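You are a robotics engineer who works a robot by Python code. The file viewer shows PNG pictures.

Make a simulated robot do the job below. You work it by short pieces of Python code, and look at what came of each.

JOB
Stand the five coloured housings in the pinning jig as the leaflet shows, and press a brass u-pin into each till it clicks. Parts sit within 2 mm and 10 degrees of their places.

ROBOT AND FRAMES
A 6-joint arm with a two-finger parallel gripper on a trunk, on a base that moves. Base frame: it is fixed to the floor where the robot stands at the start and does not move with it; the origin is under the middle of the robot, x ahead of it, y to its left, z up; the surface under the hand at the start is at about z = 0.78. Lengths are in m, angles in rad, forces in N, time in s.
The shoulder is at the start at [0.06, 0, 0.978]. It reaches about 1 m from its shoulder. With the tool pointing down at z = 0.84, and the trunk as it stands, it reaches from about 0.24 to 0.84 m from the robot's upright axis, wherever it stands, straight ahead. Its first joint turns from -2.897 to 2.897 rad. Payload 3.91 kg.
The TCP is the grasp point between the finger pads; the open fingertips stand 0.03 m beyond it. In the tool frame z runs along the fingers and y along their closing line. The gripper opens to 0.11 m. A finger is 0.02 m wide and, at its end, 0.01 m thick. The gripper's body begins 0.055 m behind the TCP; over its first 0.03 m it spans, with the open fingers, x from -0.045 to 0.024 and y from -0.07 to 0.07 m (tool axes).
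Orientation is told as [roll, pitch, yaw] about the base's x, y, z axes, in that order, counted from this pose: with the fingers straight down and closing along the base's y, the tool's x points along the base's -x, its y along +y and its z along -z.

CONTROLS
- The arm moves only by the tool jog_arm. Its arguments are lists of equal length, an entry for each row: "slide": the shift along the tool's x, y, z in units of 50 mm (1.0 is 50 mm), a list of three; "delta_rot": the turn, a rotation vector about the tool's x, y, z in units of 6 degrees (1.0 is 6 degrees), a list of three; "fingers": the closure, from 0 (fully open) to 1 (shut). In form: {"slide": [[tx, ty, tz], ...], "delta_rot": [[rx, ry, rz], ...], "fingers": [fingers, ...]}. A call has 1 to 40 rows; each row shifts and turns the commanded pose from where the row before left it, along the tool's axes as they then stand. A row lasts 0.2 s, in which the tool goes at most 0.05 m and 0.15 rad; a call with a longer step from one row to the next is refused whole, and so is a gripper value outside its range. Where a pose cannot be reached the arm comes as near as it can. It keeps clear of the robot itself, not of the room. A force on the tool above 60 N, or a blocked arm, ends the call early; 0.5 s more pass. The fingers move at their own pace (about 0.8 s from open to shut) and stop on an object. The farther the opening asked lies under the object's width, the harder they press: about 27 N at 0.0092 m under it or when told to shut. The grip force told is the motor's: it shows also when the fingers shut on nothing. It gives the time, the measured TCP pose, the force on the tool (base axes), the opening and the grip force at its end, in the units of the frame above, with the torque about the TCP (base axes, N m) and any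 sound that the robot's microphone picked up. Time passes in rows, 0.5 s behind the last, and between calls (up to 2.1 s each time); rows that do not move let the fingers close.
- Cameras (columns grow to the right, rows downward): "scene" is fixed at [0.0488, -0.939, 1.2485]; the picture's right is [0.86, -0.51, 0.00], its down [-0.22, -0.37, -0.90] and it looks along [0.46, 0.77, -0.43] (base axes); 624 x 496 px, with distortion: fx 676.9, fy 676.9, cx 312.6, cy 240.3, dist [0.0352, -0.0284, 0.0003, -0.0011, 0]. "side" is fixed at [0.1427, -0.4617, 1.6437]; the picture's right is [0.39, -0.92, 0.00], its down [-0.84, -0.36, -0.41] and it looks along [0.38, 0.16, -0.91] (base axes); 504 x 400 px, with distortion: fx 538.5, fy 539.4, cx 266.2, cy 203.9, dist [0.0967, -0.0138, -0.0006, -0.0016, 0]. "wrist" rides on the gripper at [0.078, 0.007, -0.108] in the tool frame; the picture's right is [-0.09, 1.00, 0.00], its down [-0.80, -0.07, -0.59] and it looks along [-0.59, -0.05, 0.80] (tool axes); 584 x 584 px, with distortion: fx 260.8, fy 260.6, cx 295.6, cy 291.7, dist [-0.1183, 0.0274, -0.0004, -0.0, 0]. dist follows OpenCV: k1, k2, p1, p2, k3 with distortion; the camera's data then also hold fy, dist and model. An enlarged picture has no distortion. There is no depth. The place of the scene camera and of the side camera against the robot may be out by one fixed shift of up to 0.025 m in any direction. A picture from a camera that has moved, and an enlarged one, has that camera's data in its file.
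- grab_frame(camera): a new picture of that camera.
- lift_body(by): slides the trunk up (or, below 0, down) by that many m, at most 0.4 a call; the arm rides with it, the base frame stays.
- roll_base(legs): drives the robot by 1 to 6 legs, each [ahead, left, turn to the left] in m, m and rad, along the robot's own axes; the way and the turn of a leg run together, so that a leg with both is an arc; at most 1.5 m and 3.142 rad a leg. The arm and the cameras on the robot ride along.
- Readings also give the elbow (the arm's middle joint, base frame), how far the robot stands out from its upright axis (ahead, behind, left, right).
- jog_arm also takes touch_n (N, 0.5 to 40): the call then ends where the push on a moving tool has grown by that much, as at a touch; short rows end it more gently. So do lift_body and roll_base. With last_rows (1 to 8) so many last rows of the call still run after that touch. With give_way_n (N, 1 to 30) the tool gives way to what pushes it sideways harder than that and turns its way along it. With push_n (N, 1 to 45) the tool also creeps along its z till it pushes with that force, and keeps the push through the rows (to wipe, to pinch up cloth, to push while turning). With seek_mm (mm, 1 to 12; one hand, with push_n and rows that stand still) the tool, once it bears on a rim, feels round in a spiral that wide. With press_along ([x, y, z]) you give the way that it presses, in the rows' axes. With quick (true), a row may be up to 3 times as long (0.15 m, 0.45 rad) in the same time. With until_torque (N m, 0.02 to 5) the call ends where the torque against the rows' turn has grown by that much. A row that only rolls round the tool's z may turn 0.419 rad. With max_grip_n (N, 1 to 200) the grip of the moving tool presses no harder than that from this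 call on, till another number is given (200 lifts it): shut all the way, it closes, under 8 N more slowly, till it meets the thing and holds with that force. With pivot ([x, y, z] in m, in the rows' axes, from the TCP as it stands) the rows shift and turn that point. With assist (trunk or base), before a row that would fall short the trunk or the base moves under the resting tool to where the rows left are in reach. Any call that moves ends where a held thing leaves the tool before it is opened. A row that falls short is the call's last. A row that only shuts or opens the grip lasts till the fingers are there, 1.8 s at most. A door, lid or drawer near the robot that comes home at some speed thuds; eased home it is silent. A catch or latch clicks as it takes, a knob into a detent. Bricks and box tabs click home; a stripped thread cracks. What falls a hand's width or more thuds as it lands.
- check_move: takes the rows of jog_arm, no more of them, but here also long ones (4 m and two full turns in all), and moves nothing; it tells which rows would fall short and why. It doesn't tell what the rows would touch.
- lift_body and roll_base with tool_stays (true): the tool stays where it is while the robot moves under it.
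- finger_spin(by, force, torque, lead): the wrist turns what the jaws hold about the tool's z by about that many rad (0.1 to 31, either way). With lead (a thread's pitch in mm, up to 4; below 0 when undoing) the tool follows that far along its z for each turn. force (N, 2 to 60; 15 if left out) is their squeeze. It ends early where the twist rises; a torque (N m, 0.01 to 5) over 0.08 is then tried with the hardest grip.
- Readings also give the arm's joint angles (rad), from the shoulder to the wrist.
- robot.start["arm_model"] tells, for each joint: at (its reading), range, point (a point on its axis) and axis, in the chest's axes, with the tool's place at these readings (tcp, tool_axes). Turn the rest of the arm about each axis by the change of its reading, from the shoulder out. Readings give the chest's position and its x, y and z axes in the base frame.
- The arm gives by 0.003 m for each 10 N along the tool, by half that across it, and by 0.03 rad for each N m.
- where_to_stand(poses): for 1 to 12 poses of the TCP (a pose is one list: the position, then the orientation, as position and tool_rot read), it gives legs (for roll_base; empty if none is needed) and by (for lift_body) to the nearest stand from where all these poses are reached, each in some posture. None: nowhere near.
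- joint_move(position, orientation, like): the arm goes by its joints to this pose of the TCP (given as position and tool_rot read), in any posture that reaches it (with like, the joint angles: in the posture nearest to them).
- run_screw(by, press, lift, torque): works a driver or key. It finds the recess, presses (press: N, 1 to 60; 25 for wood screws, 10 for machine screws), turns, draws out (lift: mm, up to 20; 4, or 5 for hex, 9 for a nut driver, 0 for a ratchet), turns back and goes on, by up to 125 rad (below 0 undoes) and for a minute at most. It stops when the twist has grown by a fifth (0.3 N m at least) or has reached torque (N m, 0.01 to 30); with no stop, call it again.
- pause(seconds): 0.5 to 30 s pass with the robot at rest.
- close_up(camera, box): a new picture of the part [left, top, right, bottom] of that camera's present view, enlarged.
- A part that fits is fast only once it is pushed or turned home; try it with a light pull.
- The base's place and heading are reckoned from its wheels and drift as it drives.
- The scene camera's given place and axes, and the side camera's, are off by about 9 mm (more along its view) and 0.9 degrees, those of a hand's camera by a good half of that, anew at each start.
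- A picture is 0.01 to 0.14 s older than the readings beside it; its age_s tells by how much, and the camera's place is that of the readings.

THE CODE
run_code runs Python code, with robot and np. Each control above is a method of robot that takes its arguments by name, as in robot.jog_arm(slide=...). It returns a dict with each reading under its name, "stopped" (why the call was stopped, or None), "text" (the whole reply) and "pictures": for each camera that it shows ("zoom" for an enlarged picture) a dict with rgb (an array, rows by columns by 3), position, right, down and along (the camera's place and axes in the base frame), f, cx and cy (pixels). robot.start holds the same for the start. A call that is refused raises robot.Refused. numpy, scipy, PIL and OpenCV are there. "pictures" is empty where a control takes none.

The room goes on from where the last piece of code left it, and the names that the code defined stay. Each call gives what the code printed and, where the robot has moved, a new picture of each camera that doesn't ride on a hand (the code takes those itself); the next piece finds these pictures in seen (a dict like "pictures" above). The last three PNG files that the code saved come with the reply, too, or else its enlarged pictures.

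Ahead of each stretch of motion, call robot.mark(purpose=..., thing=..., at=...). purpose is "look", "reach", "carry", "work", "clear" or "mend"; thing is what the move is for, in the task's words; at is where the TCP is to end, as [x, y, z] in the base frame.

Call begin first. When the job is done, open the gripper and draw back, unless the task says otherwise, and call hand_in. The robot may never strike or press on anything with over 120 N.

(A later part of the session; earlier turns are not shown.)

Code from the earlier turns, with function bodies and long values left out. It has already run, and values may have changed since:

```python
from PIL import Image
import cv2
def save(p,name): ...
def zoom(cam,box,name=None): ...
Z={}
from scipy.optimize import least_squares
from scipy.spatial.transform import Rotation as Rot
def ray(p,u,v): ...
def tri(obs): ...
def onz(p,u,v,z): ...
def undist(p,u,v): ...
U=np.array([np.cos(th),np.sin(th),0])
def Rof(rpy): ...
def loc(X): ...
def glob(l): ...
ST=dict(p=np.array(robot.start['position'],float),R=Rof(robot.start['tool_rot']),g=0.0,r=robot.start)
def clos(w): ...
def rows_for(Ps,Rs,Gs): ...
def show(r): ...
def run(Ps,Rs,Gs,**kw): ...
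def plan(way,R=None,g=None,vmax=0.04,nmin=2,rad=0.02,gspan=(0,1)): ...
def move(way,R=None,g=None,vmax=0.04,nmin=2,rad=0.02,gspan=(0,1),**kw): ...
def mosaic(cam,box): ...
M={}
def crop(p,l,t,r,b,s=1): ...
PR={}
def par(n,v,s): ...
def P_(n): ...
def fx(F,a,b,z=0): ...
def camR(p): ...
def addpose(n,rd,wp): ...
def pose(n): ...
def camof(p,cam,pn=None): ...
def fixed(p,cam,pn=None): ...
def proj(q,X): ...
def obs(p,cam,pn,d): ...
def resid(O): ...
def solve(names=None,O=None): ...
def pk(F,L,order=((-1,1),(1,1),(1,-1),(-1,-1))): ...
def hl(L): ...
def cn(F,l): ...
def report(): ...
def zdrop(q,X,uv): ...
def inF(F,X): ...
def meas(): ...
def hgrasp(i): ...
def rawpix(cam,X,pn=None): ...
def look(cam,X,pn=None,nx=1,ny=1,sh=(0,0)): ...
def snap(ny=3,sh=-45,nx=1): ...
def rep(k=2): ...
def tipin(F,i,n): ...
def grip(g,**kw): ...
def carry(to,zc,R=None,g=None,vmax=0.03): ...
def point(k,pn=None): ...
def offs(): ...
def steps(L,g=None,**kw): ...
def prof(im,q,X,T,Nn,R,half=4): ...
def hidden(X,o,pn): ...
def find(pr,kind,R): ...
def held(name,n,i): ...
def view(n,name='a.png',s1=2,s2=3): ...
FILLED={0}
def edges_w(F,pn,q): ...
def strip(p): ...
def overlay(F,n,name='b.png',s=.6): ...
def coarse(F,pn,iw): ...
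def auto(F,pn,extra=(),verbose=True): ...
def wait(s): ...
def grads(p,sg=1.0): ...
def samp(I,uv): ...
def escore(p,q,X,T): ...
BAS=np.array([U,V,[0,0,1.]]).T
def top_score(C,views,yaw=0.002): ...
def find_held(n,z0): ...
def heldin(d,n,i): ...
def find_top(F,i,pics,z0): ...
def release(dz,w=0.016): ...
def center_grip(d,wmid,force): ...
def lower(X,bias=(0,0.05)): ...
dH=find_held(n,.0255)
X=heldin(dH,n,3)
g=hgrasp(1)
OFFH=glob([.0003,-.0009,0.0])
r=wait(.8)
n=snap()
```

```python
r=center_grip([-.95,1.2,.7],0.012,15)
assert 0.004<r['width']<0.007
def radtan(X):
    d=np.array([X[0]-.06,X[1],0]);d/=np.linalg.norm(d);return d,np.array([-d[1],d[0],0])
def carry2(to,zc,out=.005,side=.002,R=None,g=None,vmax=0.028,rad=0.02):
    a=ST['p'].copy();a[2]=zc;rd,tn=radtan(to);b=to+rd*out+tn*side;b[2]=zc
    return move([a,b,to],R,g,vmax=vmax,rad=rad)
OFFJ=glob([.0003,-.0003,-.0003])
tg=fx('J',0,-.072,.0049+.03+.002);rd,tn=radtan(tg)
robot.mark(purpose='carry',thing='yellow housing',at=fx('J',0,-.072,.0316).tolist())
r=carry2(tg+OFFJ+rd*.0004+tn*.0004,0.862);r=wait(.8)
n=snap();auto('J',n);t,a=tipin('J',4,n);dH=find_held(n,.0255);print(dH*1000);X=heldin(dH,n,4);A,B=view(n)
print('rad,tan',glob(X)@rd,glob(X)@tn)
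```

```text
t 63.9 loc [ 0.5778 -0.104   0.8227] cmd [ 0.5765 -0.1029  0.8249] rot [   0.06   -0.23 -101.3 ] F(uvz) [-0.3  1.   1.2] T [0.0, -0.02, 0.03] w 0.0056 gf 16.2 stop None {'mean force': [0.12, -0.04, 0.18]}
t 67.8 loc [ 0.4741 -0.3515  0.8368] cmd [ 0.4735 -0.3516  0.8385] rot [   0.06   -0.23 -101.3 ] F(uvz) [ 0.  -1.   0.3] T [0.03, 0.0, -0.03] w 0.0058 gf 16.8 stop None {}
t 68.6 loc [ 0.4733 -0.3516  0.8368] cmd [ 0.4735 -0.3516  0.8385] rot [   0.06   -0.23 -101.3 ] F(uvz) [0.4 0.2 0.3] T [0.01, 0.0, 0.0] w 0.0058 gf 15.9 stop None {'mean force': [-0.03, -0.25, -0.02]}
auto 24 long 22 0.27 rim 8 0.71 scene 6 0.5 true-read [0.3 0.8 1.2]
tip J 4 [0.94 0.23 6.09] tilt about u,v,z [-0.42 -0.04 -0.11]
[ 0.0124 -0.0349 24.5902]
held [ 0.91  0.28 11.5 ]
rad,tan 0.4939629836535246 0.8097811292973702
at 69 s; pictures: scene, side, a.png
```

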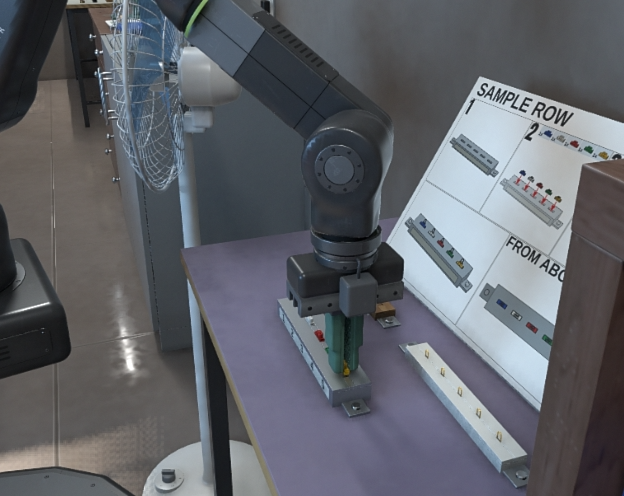

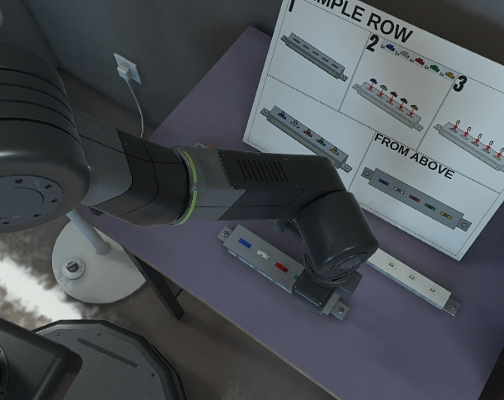

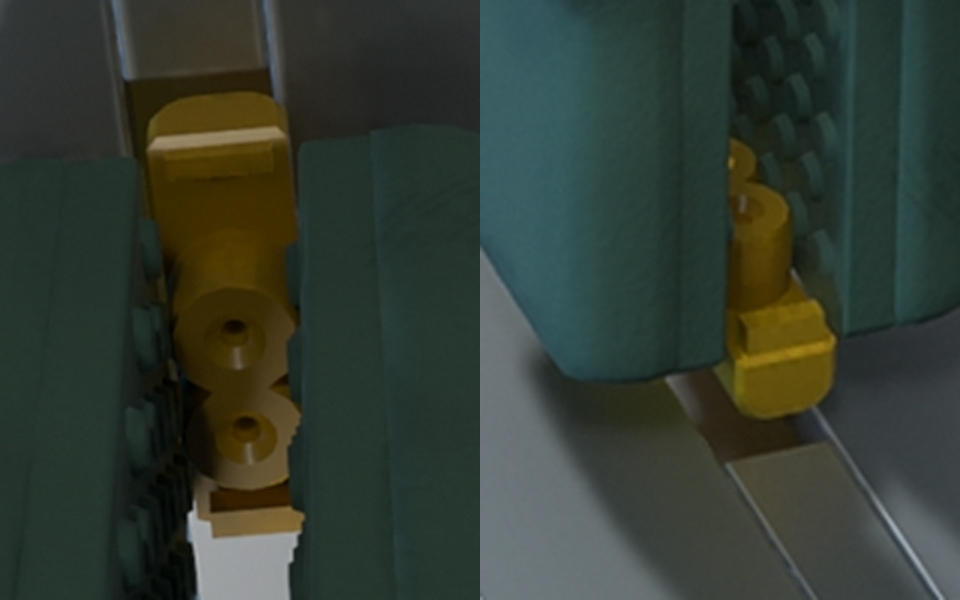

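```python
du,dv=-X[0],-X[1]+.05
r=steps([(du*.6,dv*.6,-.3),(du,dv,-.7),(du,dv,-1.2),(du,dv,-1.7),(du,dv,-2.3),(du,dv,-3.1),(du,dv,-4.1),(du,dv,-5.0),(du,dv,-5.0),(du,dv,-5.0)],touch_n=4)
n=snap();auto('J',n);t,a=tipin('J',4,n);X=heldin(dH,n,4);A,B=view(n)
```

```text
t 70.9 loc [ 0.4723 -0.3523  0.8349] cmd [ 0.4726 -0.3518  0.8335] rot [   0.06   -0.23 -101.3 ] F(uvz) [0.1 2.1 0.3] T [0.04, -0.04, 0.01] w 0.0058 gf 16.4 stop stopped in row 9: the force on the tool changed by as much as was asked; the commanded pose now lies on the row's line, as far along as the tool got {}
auto 25 long 22 0.25 rim 8 0.94 scene 4 1.5 true-read [0.1 0.2 1.4]
tip J 4 [-0.13 -0.96  4.41] tilt about u,v,z [-0.33 -0.09 -0.1 ]
held [-0.17 -0.91  9.82]
at 71 s; pictures: scene, side, a.png
```

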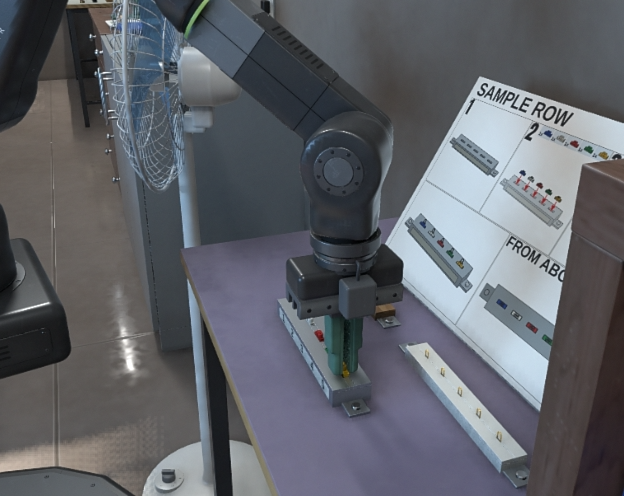

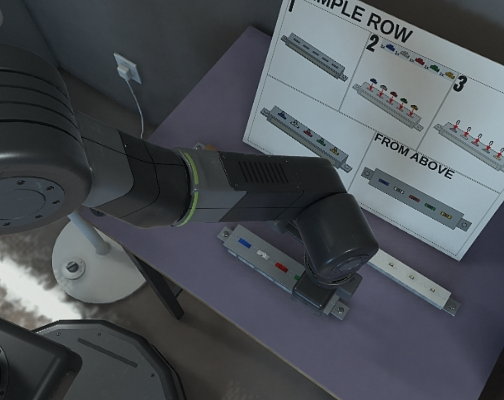

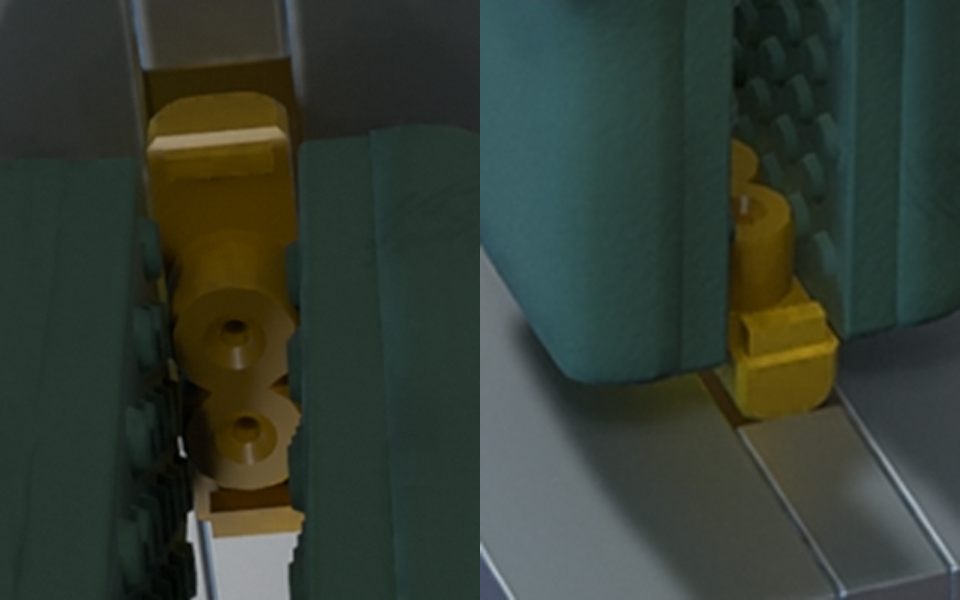

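```python
ST['p'][2]=0.8363
r=steps([(.03,.15,-.5),(.06,.35,-.8),(.1,.55,-1.0),(.1,.7,-1.2),(.1,.7,-1.4),(.1,.7,-1.4),(.1,.7,-1.4)])
n=snap();auto('J',n);t,a=tipin('J',4,n);X=heldin(dH,n,4);A,B=view(n)
```

```text
t 72.3 loc [ 0.4745 -0.3513  0.8327] cmd [ 0.4727 -0.3511  0.8349] rot [   0.06   -0.23 -101.3 ] F(uvz) [-0.4 -0.6  0.4] T [-0.02, 0.03, -0.01] w 0.0058 gf 16.1 stop None {'mean force': [-0.13, -0.44, -0.21]}
auto 26 long 22 0.19 rim 8 0.56 scene 0 None true-read [-1.5 -0.1  1.8]
tip J 4 [ 0.24 -0.2   2.61] tilt about u,v,z [-0.29  0.05 -0.16]
held [ 0.21 -0.16  8.02]
at 72 s; pictures: scene, side, a.png
```

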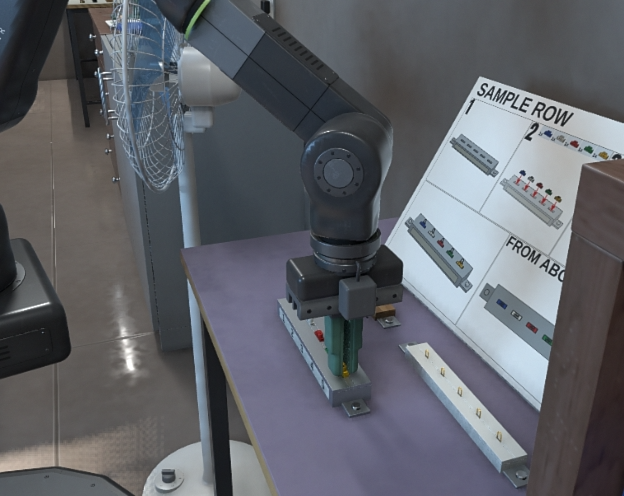

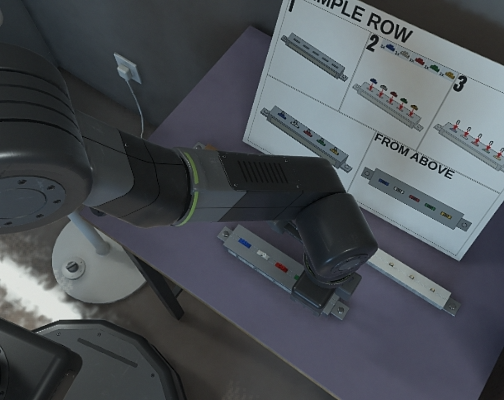

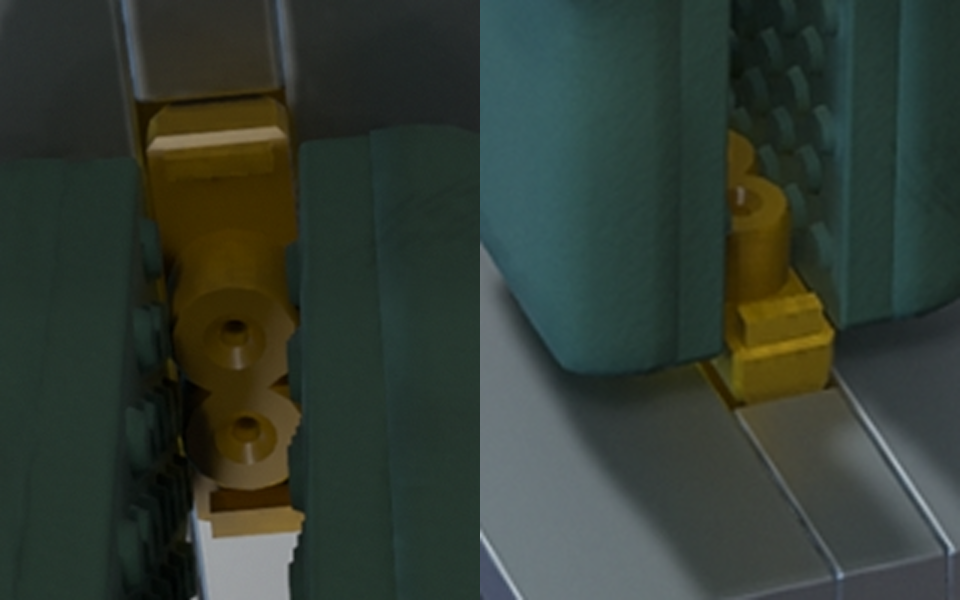

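```python
r=steps([(-.05,0,-.7),(-.05,0,-1.3),(-.05,0,-1.6)])
assert abs(r['ft_force'][2])<4
robot.mark(purpose='clear',thing='yellow housing',at=fx('J',0,-.072,.031).tolist())
r=release(0,0.013);FILLED.add(4)
a=zoom('scene',[436,238,472,268],'a.png')
Z['sc_p1']=zoom('scene',[410,342,448,372],'b.png')
Z['t']=crop(M['w0'],0,0,10,10)
q=fixed(Z['sc_p5'],'scene')
def onplane(q,u,v,X0,Nn):
    o,d=ray(q,u,v);return o+d*((X0-o)@Nn)/(d@Nn)
for nm,uv in dict(top=(306,189),legL=(284,305),legL_l=(276,298),legL_r=(294,302),legR=(332,355),legR_l=(323,345),legR_r=(342,348),legL_hi=(293,230),legR_hi=(343,270),s1=(268,282),s2=(283,277),s3=(335,360),s4=(352,354)).items():
    print(nm,np.round(inF('P',onplane(q,*uv,fx('P',0,0),U))+[0,72,0],2),np.round(inF('P',onz(q,*uv,P_('P')[2]))+[0,72,0],2))
```

```text
t 73.0 loc [ 0.4723 -0.3511  0.8331] cmd [ 0.4727 -0.3511  0.8333] rot [   0.06   -0.23 -101.3 ] F(uvz) [ 0.6 -0.2 -0.7] T [0.0, 0.03, 0.0] w 0.0058 gf 16.2 stop None {}
t 74.1 loc [ 0.4722 -0.3515  0.8332] cmd [ 0.4727 -0.3511  0.8333] rot [   0.06   -0.23 -101.3 ] F(uvz) [ 0.3  0.1 -0.7] T [0.0, -0.02, 0.03] w 0.0127 gf 0.0 stop None {'mean force': [-0.13, 0.2, 0.02]}
top [-0.18  1.65  9.11] [ 6.81 10.39  0.  ]
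legL [-0.18  2.1  -0.41] [-0.48  1.72  0.  ]
legL_l [-0.18  2.95 -0.56] [-0.6   2.42  0.  ]
legL_r [-0.18  1.2   0.58] [0.25 1.74 0.  ]
legR [-0.19 -3.09 -0.04] [-0.22 -3.12  0.  ]
legR_l [-0.19 -2.11 -0.06] [-0.24 -2.17  0.  ]
legR_r [-0.19 -3.92  1.21] [ 0.72 -2.79  0.  ]
legL_hi [-0.18  2.3   5.36] [3.9 7.4 0. ]
legR_hi [-0.19 -2.92  6.51] [4.77 3.23 0.  ]
s1 [-0.17  3.93 -0.1 ] [-0.25  3.84  0.  ]
s2 [-0.18  2.58  1.41] [0.89 3.92 0.  ]
s3 [-0.19 -3.44 -0.14] [-0.3  -3.56  0.  ]
s4 [-0.2  -4.92  1.58] [ 0.99 -3.45  0.  ]
at 74 s; pictures: scene, side, a.png, b.png
```

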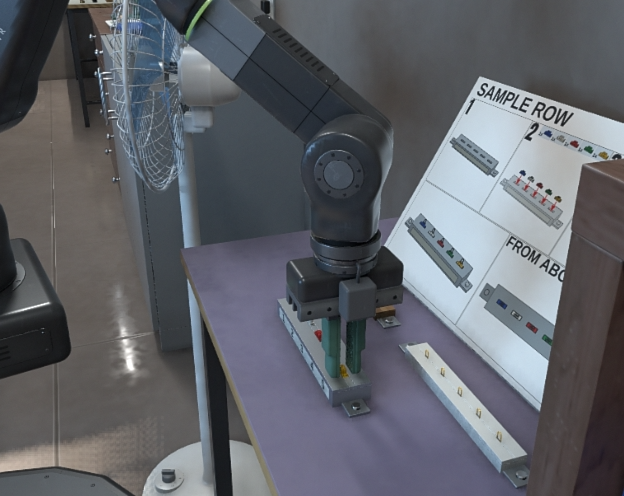

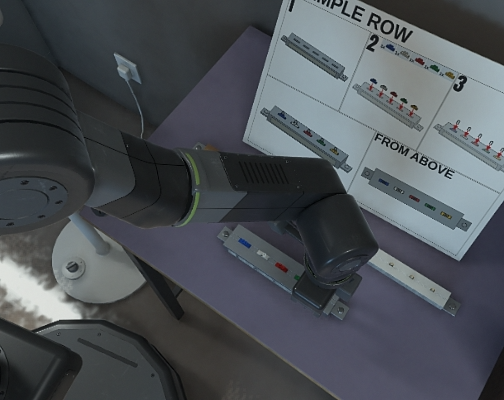

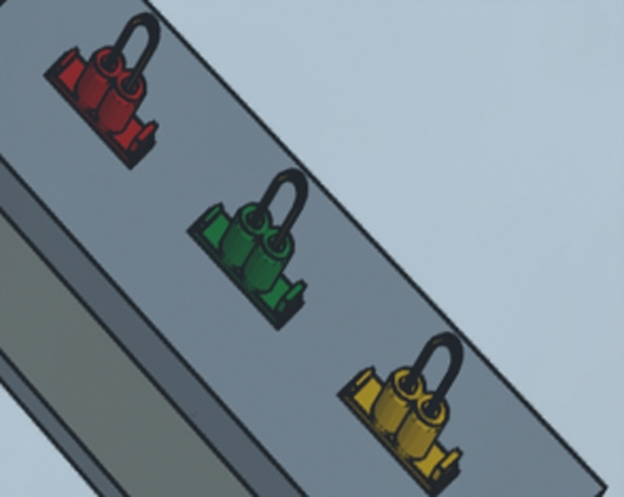

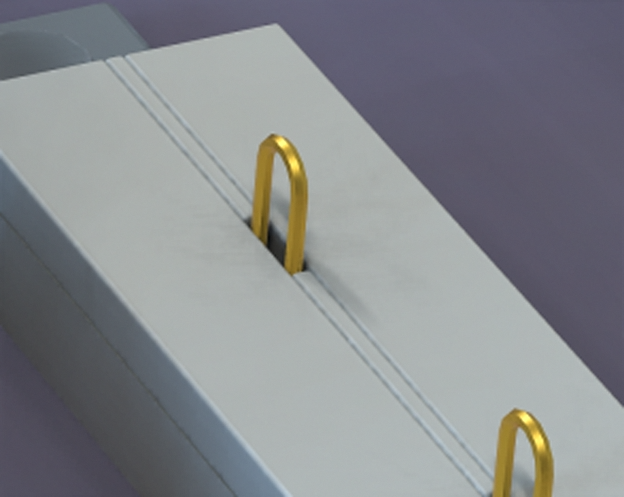

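```python
PR['P'][2][6]=.0037;PR['P'][2][7]=.00065
def pgrasp(i): return fx('P',0.0001,(2-i)*.036,.0036+.030)
RC=Rot.from_rotvec(U*np.radians(.28)+np.array([0,0,np.radians(.1)])).as_matrix()@ST['R']
g=pgrasp(0);OFFP=glob([-.0003,0,.0005])
robot.mark(purpose='reach',thing='brass u-pin',at=g.tolist())
r=carry(g+OFFP,0.858,R=RC,vmax=0.025);r=wait(.8)
n=snap();auto('P',n);t,a=tipin('P',0,n);A,B=view(n)
M['scJ']=mosaic('scene',[275,285,373,400]);M['sdJ']=mosaic('side',[220,220,345,315])
save(M['scJ'],'b.png');save(M['sdJ'],'c.png')
```

```text
t 76.2 loc [ 0.5773 -0.3484  0.8263] cmd [ 0.5775 -0.3471  0.828 ] rot [   0.     -0.23 -101.3 ] F(uvz) [0.  0.8 0.4] T [0.01, -0.02, 0.03] w 0.0127 gf 0.0 stop None {}
t 77.0 loc [ 0.5777 -0.3472  0.8286] cmd [ 0.5775 -0.3471  0.828 ] rot [   0.06   -0.23 -101.3 ] F(uvz) [0.4 0.3 0.4] T [-0.02, 0.0, -0.02] w 0.0127 gf 0.1 stop None {'mean force': [-0.06, -0.34, 0.22]}
auto 27 long 6 0.13 rim 6 0.5 scene 6 0.3 true-read [-0.4 -0.5 -0. ]
tip P 0 [-0.38 -0.7   4.69] tilt about u,v,z [-0.17  0.   -0.09]
at 77 s; pictures: scene, side, a.png, b.png, c.png
```

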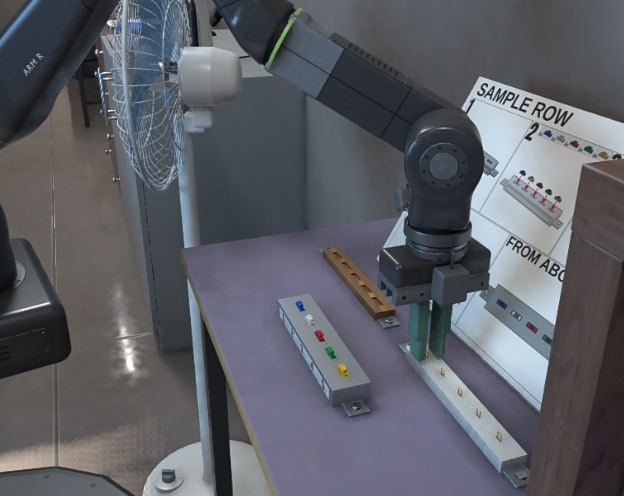

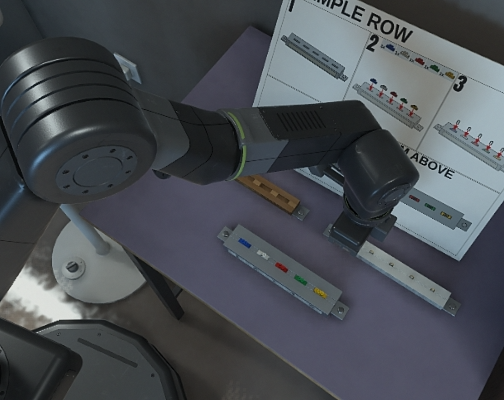

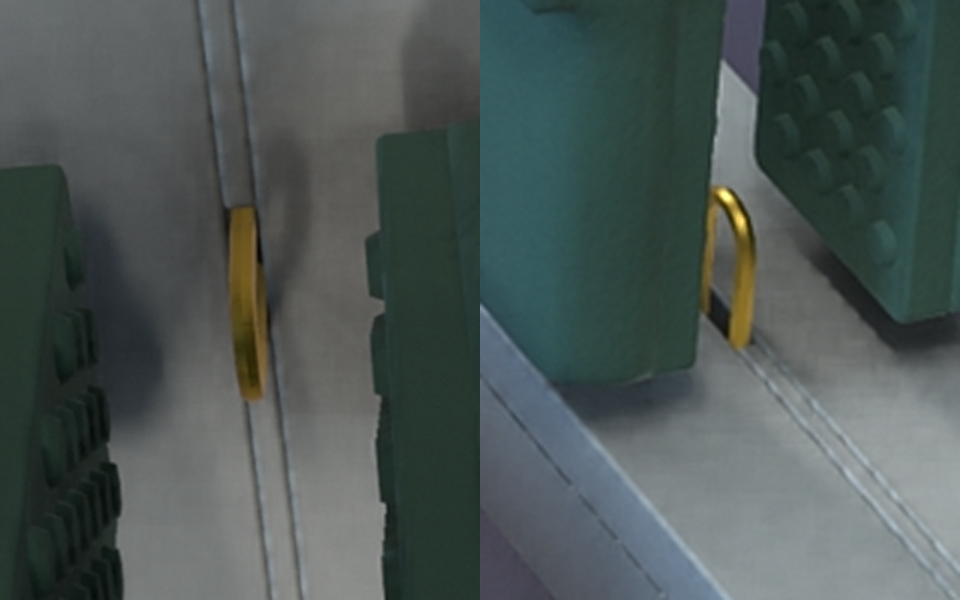

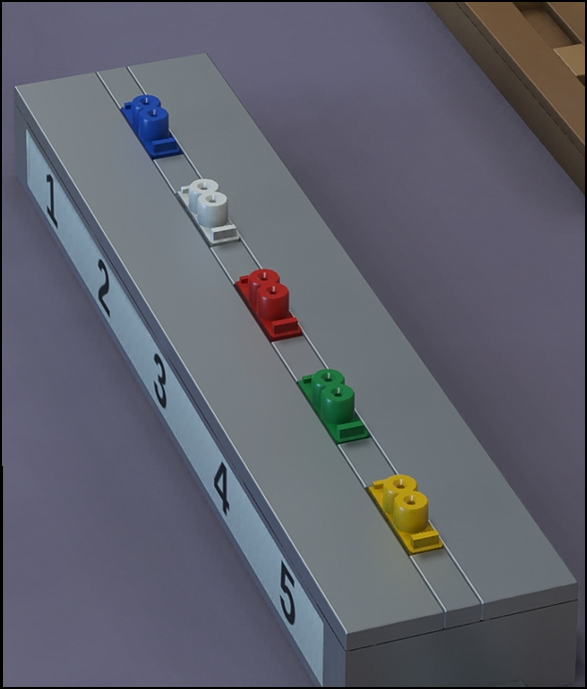

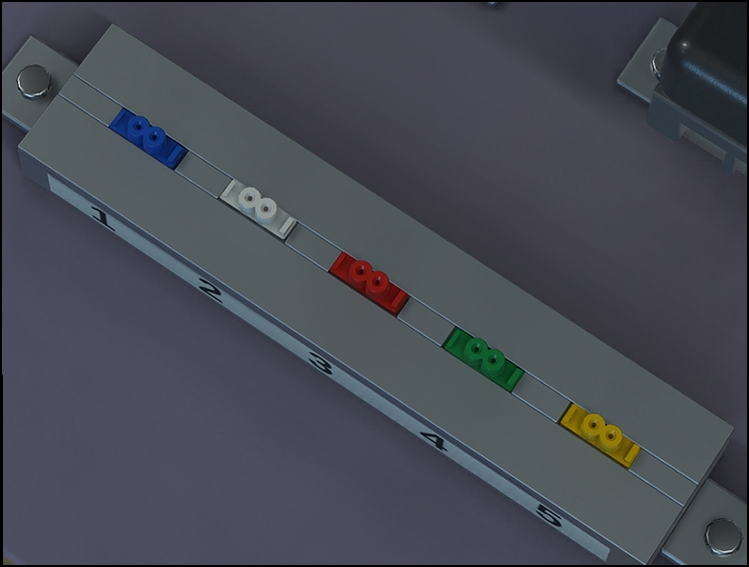

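```python
HOLE={}
for i in range(5):
    HOLE[i]=find_top('J',i,[(M['scJ'],fixed(M['scJ'],'scene')),(M['sdJ'],fixed(M['sdJ'],'side'))],.0061);print(i,np.round(HOLE[i],2))
for i,n_ in((0,'14'),(0,'17'),(1,'17'),(1,'20'),(2,'20'),(2,'24'),(3,'24')):
    print(i,n_,np.round(find_top('J',i,[(M['scJ'],fixed(M['scJ'],'scene')),(M['w'+n_],fixed(M['w'+n_],'wrist',n_))],.0061),2))
def gold(p):
    if 'gold' not in p:
        im=cv2.GaussianBlur(p['rgb'].astype(np.float32),(0,0),.6);r_,g_,b_=im[...,0],im[...,1],im[...,2];s=r_+g_+b_+10
        p['gold']=(np.clip(((np.minimum(r_,g_*1.15)-b_)/s-.04)/.16,0,1)*(r_>g_*.88)).astype(np.float32)
        p['fing']=cv2.dilate((((g_-r_)/s>.035)&(g_>b_*.98)).astype(np.uint8),np.ones((3,3)))>0
    return p['gold'],p['fing']
def pinline(L=13.2):
    a=np.linspace(0,np.pi,25);z=np.linspace(-L,-2.65,50)
    return np.r_[np.c_[0*z,0*z+2.65,z],np.c_[0*a,2.65*np.cos(a),2.65*np.sin(a)-2.65],np.c_[0*z,0*z-2.65,z[::-1]]]/1000
from scipy.spatial import cKDTree
def fit_pin(pics,C0,zmin,free=(0,1,2,3,4),L=13.2):
    data=[]
    for p,q in pics:
        g_,f_=gold(p);uv=proj(q,C0+pinline(L)@BAS.T);l,t=(uv.min(0)-25).astype(int).clip(0);r_,b_=(uv.max(0)+25).astype(int)
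        yy,xx=np.mgrid[t:min(b_,g_.shape[0]),l:min(r_,g_.shape[1])];m=~f_[yy,xx];data.append((q,np.c_[xx[m],yy[m]],g_[yy,xx][m]))
    def f(x,soft):
        d=np.zeros(5);d[list(free)]=x;X=C0+(d[:3]/1000+pinline(L)@Rot.from_rotvec([d[3]/10,d[4]/10,0]).as_matrix().T)@BAS.T;X[:,2]=np.maximum(X[:,2],zmin);o=[]
        for q,px,g_ in data:
            rr=q['f']*.00057/((C0-q['position'])@q['along']);D=cKDTree(proj(q,X)).query(px)[0];o.append(1/(1+np.exp(((D-rr)/soft).clip(-30,30)))-g_)
        return np.concatenate(o+[x*.3])
    x=np.zeros(len(free))
    for soft in(3,1.2,.6): x=least_squares(f,x,args=(soft,),diff_step=None,x_scale=.1).x
    d=np.zeros(5);d[list(free)]=x;return C0+BAS@d[:3]/1000,np.degrees(d[3:]/10)
def pics_of(n): return [(M['w'+n],fixed(M['w'+n],'wrist',n)),(M['sc'+n],fixed(M['sc'+n],'scene'))]
def rackpin(i,n):
    C,tl=fit_pin(pics_of(n),fx('P',0,(2-i)*.036,.0088),P_('P')[2]+.0003);p,R,_=pose(n);d=R.T@(C-p)*1000
    print('pin apex',np.round(inF('P',C)-[0,(2-i)*36,0],2),'tilt',np.round(tl,1),'in tool',np.round(d,2));return d
d=rackpin(0,n)
for i in range(5):
    C,tl=fit_pin([(M['sc'],fixed(M['sc'],'scene')),(M['sd'],fixed(M['sd'],'side')),(M['w0'],fixed(M['w0'],'wrist','0'))],fx('P',0,(2-i)*.036,.0088),P_('P')[2]+.0003);print(i,np.round(inF('P',C)-[0,(2-i)*36,0],2),np.round(tl,1))
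```

```text
0 [-0.26  0.72  5.62 -0.13]
1 [0.09 0.44 5.67 0.05]
2 [0.15 0.64 5.7  0.12]
3 [-0.27 -0.14  5.76  0.04]
4 [ 0.03 -0.11  5.73  0.18]
0 14 [-0.33  0.25  5.9  -0.12]
0 17 [-0.34  0.44  5.81 -0.  ]
1 17 [ 0.08  0.13  5.88 -0.02]
1 20 [0.04 0.1  5.89 0.06]
2 20 [ 0.14  0.23  5.94 -0.01]
2 24 [0.1  0.34 5.88 0.04]
3 24 [-0.32 -0.42  5.94 -0.05]
pin apex [-0.02 -0.13  8.6 ] tilt [ 3.2 -0.8] in tool [ 0.55  0.36 26.08]
0 [-0.04 -0.06  8.71] [0.2 0.6]
1 [-0.14 -0.12  8.79] [0.8 0.4]
2 [-0.16 -0.21  8.84] [1.  0.1]
3 [-0.13 -0.03  8.82] [-0.9  0.3]
4 [-0.14 -0.03  8.87] [-0.9  0.4]
at 77 s; pictures: none, as the robot has not moved
```

```python
HOLE={0:(-.33,.33),1:(.06,.11),2:(.12,.28),3:(-.3,-.42),4:(0,-.4)}
D=np.array([d[1]*.7,d[0]*.7,-(d[2]-24.6)])
r=steps([D*.5,D,D,D,D],g=clos(.008))
n=snap();auto('P',n);t,a=tipin('P',0,n);d=rackpin(0,n)
if abs(d[1])<.55 and 23.6<d[2]<25.6:
    r=grip(1.0,max_grip_n=200)
    n=snap();auto('P',n);t,a=tipin('P',0,n)
A,B=view(n)
```

```text
t 78.6 loc [ 0.5765 -0.3481  0.8254] cmd [ 0.5777 -0.3467  0.8265] rot [   0.     -0.11 -101.3 ] F(uvz) [-0.1  0.1 -0.2] T [0.01, 0.03, -0.01] w 0.0076 gf 0.2 stop None {'mean force': [0.06, -0.29, 0.41]}
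auto 28 long 4 0.01 rim 3 0.01 scene 6 0.3 true-read [0.3 0.8 0.8]
tip P 0 [-0.96 -0.34  2.27] tilt about u,v,z [-0.2   0.09 -0.02]
pin apex [0.   0.13 9.  ] tilt [ 2.1 -0.9] in tool [ 0.45  0.95 23.28]
at 79 s; pictures: scene, side, a.png
```

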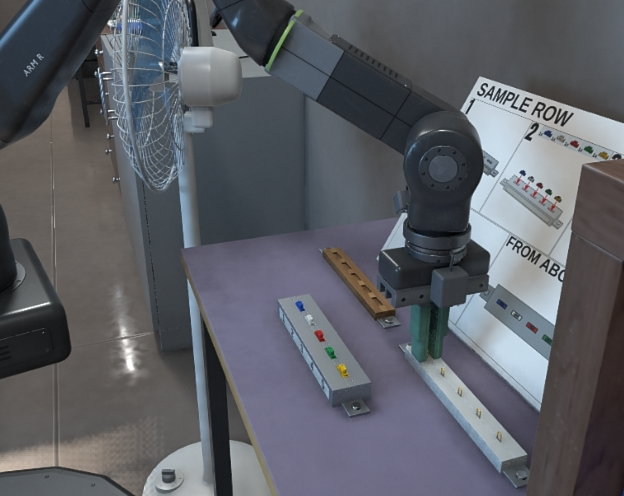

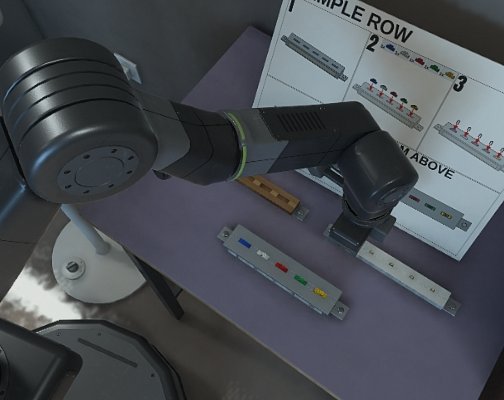

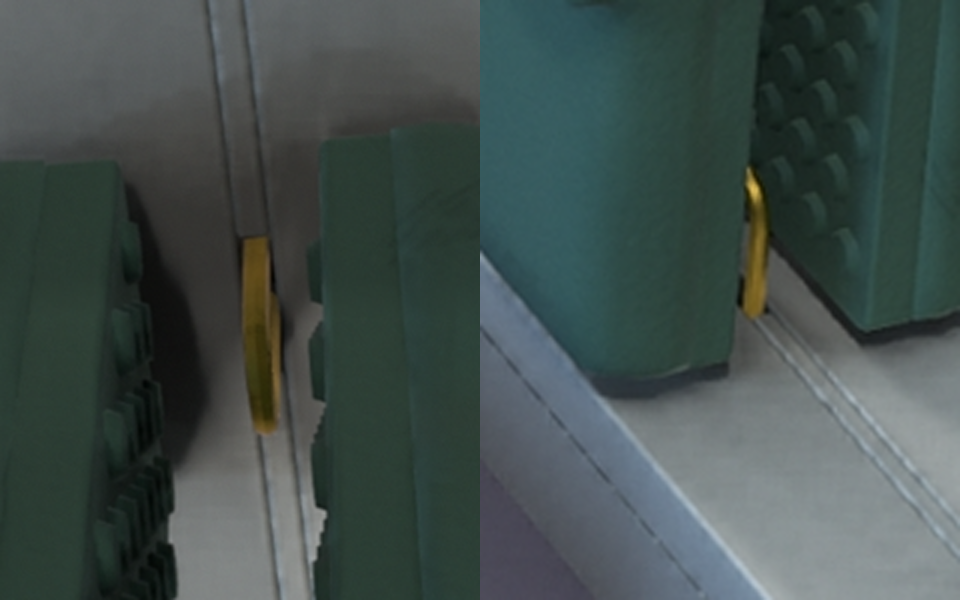

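```python
D=np.array([.55,.2,.8])
r=steps([D*.5,D,D,D,D])
n=snap();auto('P',n);t,a=tipin('P',0,n);d=rackpin(0,n)
if abs(d[1])<.65 and 23.6<d[2]<25.9:
    r=grip(1.0,max_grip_n=200)
    n=snap();auto('P',n);t,a=tipin('P',0,n)
A,B=view(n)
```

```text
t 79.7 loc [ 0.577  -0.3468  0.8253] cmd [ 0.5783 -0.3465  0.8273] rot [   0.     -0.11 -101.3 ] F(uvz) [-0.4  0.   0.3] T [0.0, 0.0, 0.0] w 0.0076 gf 0.1 stop None {'mean force': [0.1, 0.06, -0.12]}
auto 29 long 4 0.11 rim 3 0.08 scene 6 0.3 true-read [ 0.3 -0.3  2. ]
tip P 0 [-0.44 -0.13  3.37] tilt about u,v,z [-0.21  0.11 -0.08]
pin apex [ 0.   -0.12  8.65] tilt [ 3.1 -0.8] in tool [-0.01  0.43 24.72]
t 80.3 loc [ 0.5773 -0.3472  0.8253] cmd [ 0.5783 -0.3465  0.8273] rot [   0.     -0.11 -101.3 ] F(uvz) [0.3 1.1 0.3] T [-0.02, -0.04, -0.01] w 0.0005 gf 26.8 stop None {'mean force': [0.21, -0.11, 0.19]}
auto 30 long 6 0.37 rim 0 None scene 6 0.2 true-read [0.3 0.2 1.6]
tip P 0 [-0.16 -0.03  3.05] tilt about u,v,z [-0.16  0.16 -0.08]
at 80 s; pictures: scene, side, a.png
```

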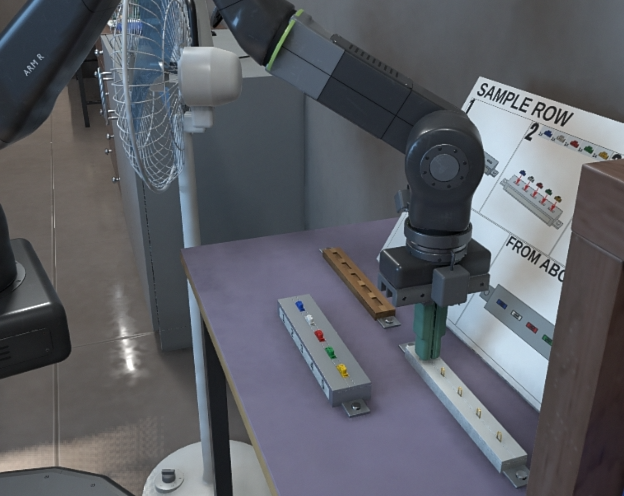

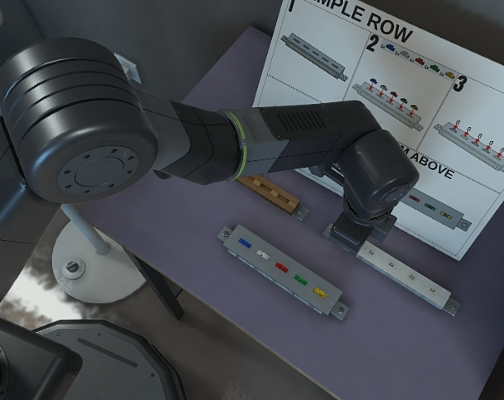

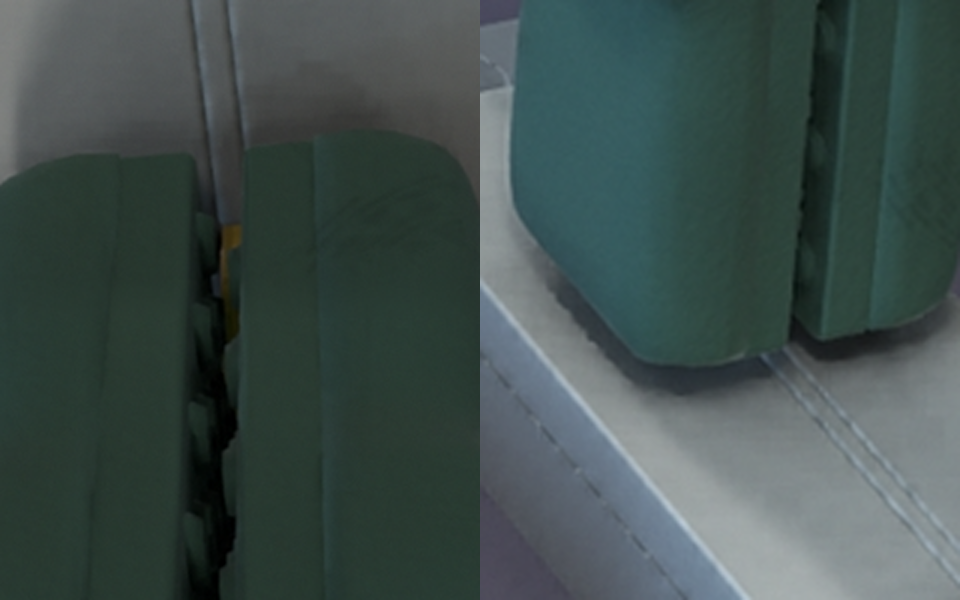

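```python
def over(i,tipz): return fx('J',HOLE[i][0]/1000,(2-i)*.036+HOLE[i][1]/1000,.03+tipz/1000)
OFFJ=glob([.0002,-.0002,0.0])
robot.mark(purpose='carry',thing='brass u-pin',at=over(0,16.8).tolist())
r=carry(over(0,16.8)+OFFJ,0.867,vmax=0.025);r=wait(.8)
n=snap();auto('J',n);t,a=tipin('J',0,n)
def view(n,name='a.png',s1=3,s2=5,zt=.037):
    p,R,_=pose(n);tip=p+R@[0,0,zt];o=[]
    for k,cam,s in(('w','wrist',s1),('sc','scene',s2)):
        u,v=proj(fixed(M[k+n],cam,n),tip)[0];w,h=int(240/s),int(300/s);l,t=int(u)-w,int(v)-h
        c=crop({a:b for a,b in M[k+n].items() if a not in('G','gold','fing')},l,t,l+2*w,t+2*h,s);o.append(c)
    o[1]['cx']+=480;im=np.hstack([o[0]['rgb'],o[1]['rgb']]);im=(255*(im/255.)**.75).astype(np.uint8);Image.fromarray(im).save(name);return o
A,B=view(n)
```

```text
t 83.4 loc [ 0.4714 -0.207   0.8475] cmd [ 0.4722 -0.2072  0.8487] rot [   0.06    0.23 -101.3 ] F(uvz) [-0.3 -0.5 -0.6] T [-0.06, -0.03, -0.01] w 0.0004 gf 26.5 stop None {}
t 84.2 loc [ 0.4714 -0.2071  0.8477] cmd [ 0.4722 -0.2072  0.8487] rot [   0.17    0.23 -101.3 ] F(uvz) [ 0.1  0.  -0.1] T [0.01, -0.03, 0.0] w 0.0004 gf 26.9 stop None {'mean force': [-0.13, 0.1, 0.09]}
auto 31 long 12 0.5 rim 0 None scene 3 0.3 true-read [-0. -0.  0.]
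tip J 0 [-0.89  0.34 15.78] tilt about u,v,z [ 0.21 -0.04 -0.06]
at 84 s; pictures: scene, side, a.png
```

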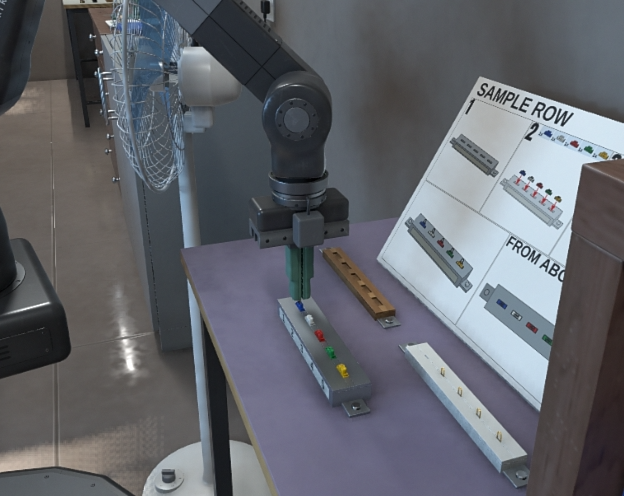

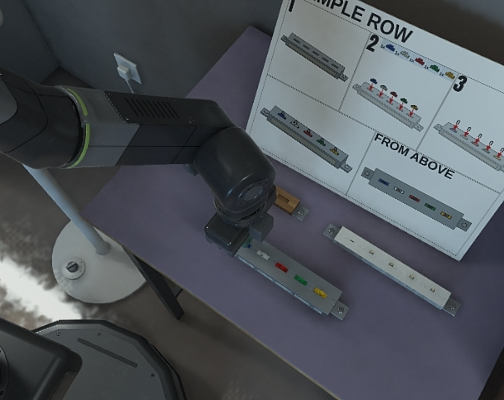

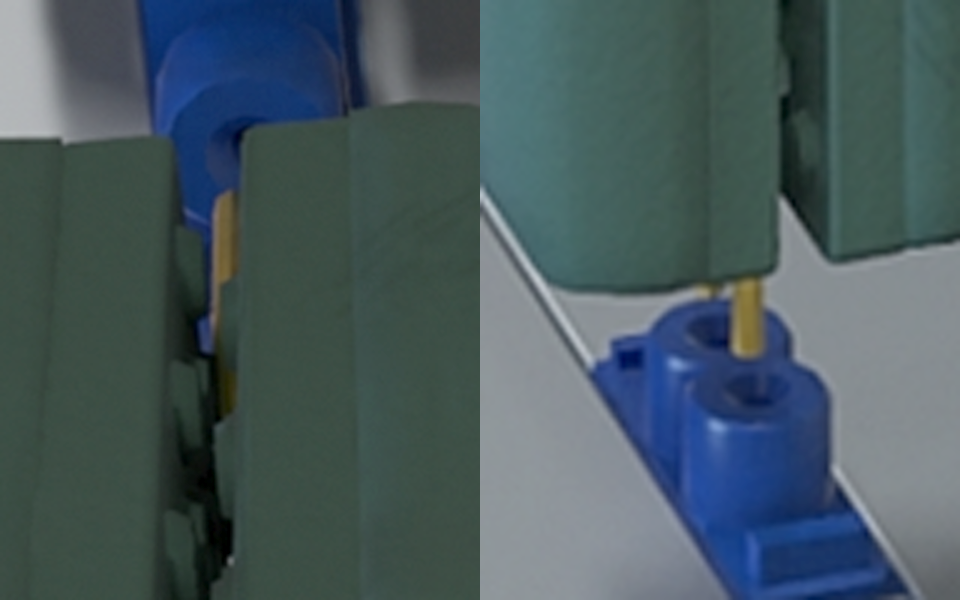

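```python
def rel(n,A,B,tipA,tipB,holeA,holeB):
    qa,qb=fixed(A,'wrist',n),fixed(B,'scene');T,e1=tri([(qa,tipA),(qb,tipB)]);H,e2=tri([(qa,holeA),(qb,holeB)]);p,R,_=pose(n)
    print('tip-hole',np.round(loc(T-H)*1000,2),'miss',e1[0],e2[0],'hole in J',np.round(inF('J',H),2),'tip in tool',np.round(R.T@(T-p)*1000,2));return loc(T-H)*1000
E=rel(n,A,B,(231,204),(708,289),(250,156),(718,331))
```

```text
tip-hole [-0.63 -0.49  2.43] miss 0.1 0.1 hole in J [-0.22 75.88  5.31] tip in tool [ 3.03  0.04 38.05]
at 84 s; pictures: none, as the robot has not moved
```

```python
def enter(E,depth=.9,k=.85):
    du,dv=-E[0]*k,-E[1]*k;h=E[2]
    return steps([(du*.6,dv*.6,-.15*h),(du,dv,-.4*h),(du,dv,-.7*h),(du,dv,-h),(du,dv,-h-depth*.6)]+[(du,dv,-h-depth)]*4)
robot.mark(purpose='work',thing='brass u-pin',at=over(0,8).tolist())
r=enter(E)
n=snap();auto('J',n);t,a=tipin('J',0,n);A,B=view(n)
```

```text
t 86.1 loc [ 0.4724 -0.2074  0.8447] cmd [ 0.4728 -0.2067  0.8454] rot [   0.17    0.23 -101.3 ] F(uvz) [-0.6  0.2 -0.4] T [-0.02, -0.02, 0.01] w 0.0004 gf 27.5 stop None {'mean force': [-0.18, -0.29, 0.32]}
auto 32 long 12 0.23 rim 0 None scene 6 0.5 true-read [-0.2  0.7 -0.3]
tip J 0 [-0.15  0.65 12.44] tilt about u,v,z [ 0.07  0.02 -0.04]
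at 86 s; pictures: scene, side, a.png
```

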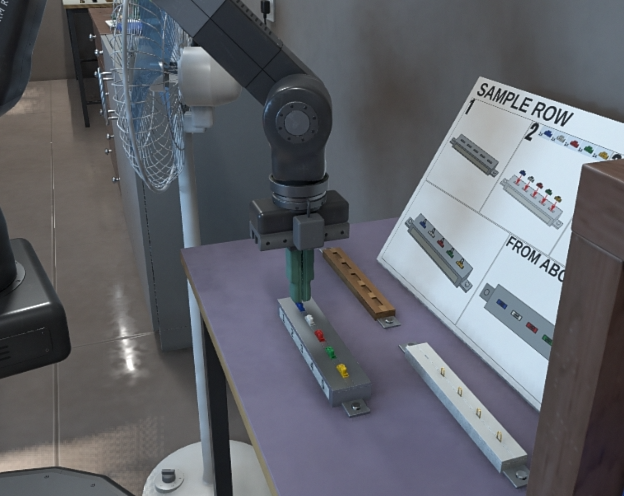

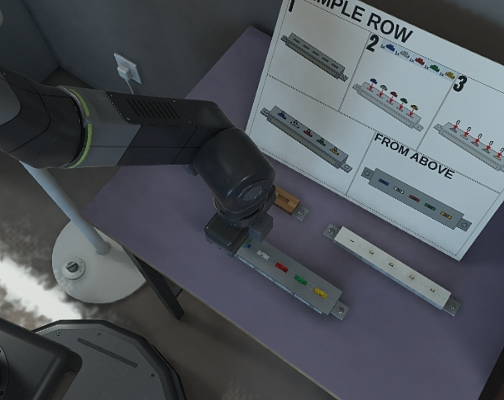

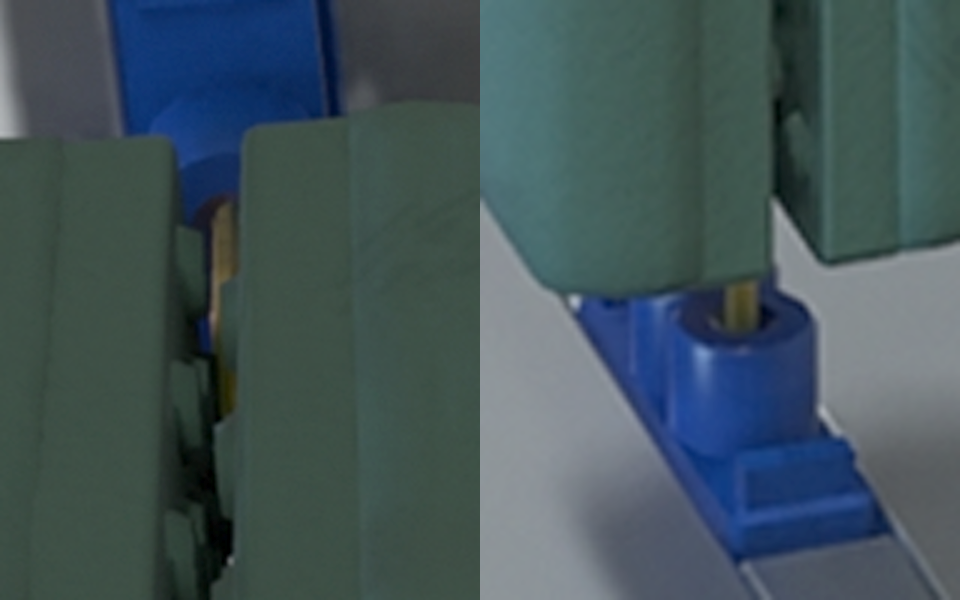

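```python
r=steps([(0,0,-.7*k) for k in range(1,13)],touch_n=12);print(r['text'])
n=snap();auto('J',n);t,a=tipin('J',0,n);A,B=view(n,zt=.033)
```

```text
t 89.1 loc [ 0.4738 -0.2069  0.8386] cmd [ 0.4728 -0.2067  0.837 ] rot [   0.17    0.23 -101.3 ] F(uvz) [-1.3  0.3  4.5] T [0.05, 0.03, 0.05] w 0.0004 gf 27.0 stop stopped in row 12: the force on the tool changed by as much as was asked; the commanded pose now lies on the row's line, as far along as the tool got {}
time_s: 89.1
position: [0.423, -0.2972, 0.8386]
tool_rot: [0.003, 0.004, -1.768]
ft_force: [-1.2, 0.6, 4.5]
torque: [0.05, 0.03, 0.05]
width: 0.0004
gripper_force: 27.0
joint angles: [0.55, 0.714, 0.0, 1.642, 0.003, 0.784, 1.216]
elbow: [0.2681, -0.1257, 1.3346]
joints allow a turn about the tool's z of: [1.745, -4.189]
trunk travel left (down, up): [-0.393, 0.147]
robot x, y, heading: [0.0008, 0.003, -0.002]
stands out: [0.515, 0.28, 0.28, 0.347]
chest position: [0.0007, -0.0013, 0.9773]
chest axes: [[1.0, 0.0001, -0.0007], [-0.0001, 1.0, 0.0008], [0.0007, -0.0008, 1.0]]
heard: snap
stopped in row 12: the force on the tool changed by as much as was asked; the commanded pose now lies on the row's line, as far along as the tool got
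auto 33 long 12 0.13 rim 0 None scene 6 0.3 true-read [-1.1 -0.3  1.2]
tip J 0 [0.39 0.21 7.86] tilt about u,v,z [ 0.19 -0.15 -0.06]
at 89 s; pictures: scene, side, a.png
```

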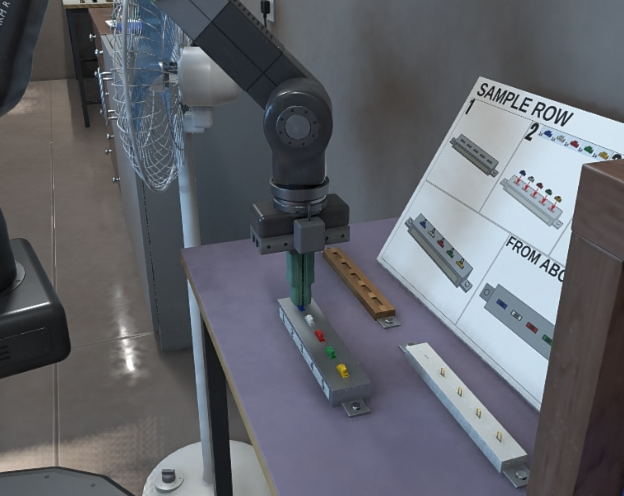

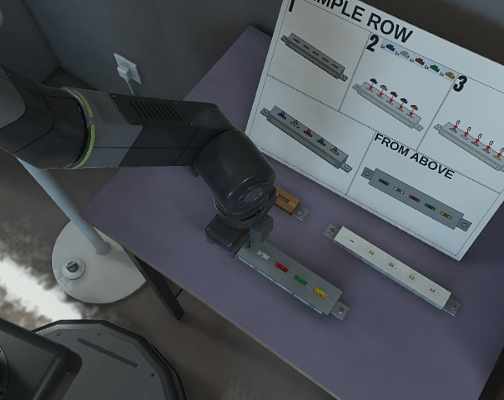

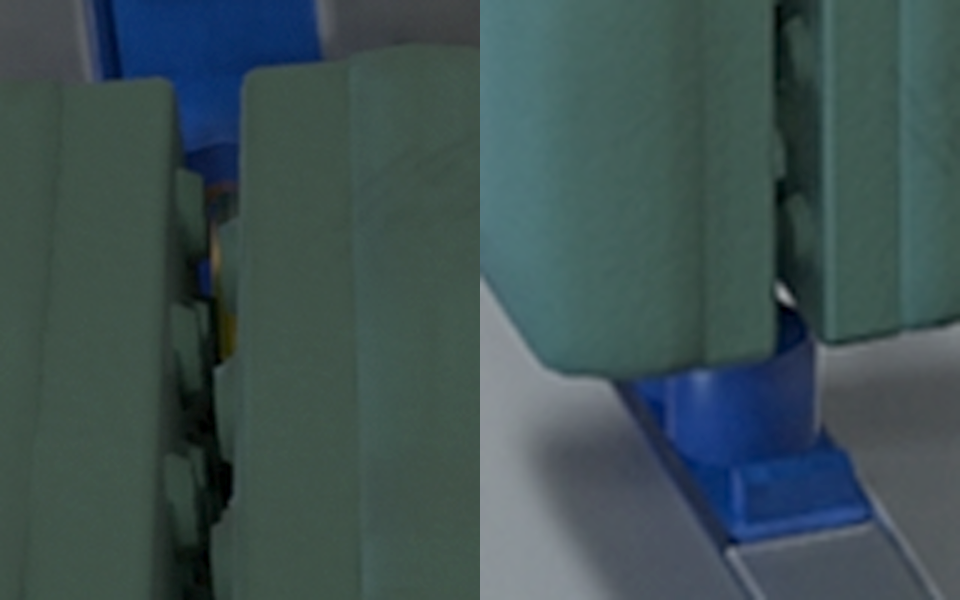

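```python
ST['p'][2]=0.8384
n0=n
r=steps([(0,0,1.0),(0,0,2.0),(0,0,2.5),(0,0,2.5),(0,0,2.5)]);print([l for l in r['text'].split('\n') if 'heard' in l])
n=snap();auto('J',n);t,a=tipin('J',0,n)
def pair(i,ns,name='a.png',s=4,z=.004,w=60,h=60):
    o=[]
    for k in ns:
        p=M['sc'+k];u,v=proj(fixed(p,'scene'),fx('J',0,(2-i)*.036,z))[0];Mx=np.array([[s,0,s*(w-u)],[0,s,s*(h-v)]]);o.append(cv2.warpAffine(p['rgb'],Mx,(2*w*s,2*h*s),flags=cv2.INTER_CUBIC))
    Image.fromarray((255*(np.hstack(o)/255.)**.75).astype(np.uint8)).save(name)
pair(0,[n0,n])
```

```text
t 90.1 loc [ 0.4733 -0.208   0.8407] cmd [ 0.4728 -0.2067  0.8409] rot [   0.17    0.23 -101.3 ] F(uvz) [-0.5 -0.7 -0.2] T [0.01, 0.02, 0.03] w 0.0004 gf 27.2 stop None {'mean force': [0.35, -0.45, -0.52]}
[]
auto 34 long 12 0.12 rim 0 None scene 6 0.5 true-read [-0.6  0.3  0.8]
tip J 0 [ 0.35 -0.33  9.59] tilt about u,v,z [ 0.27 -0.05 -0.04]
at 90 s; pictures: scene, side, a.png
```

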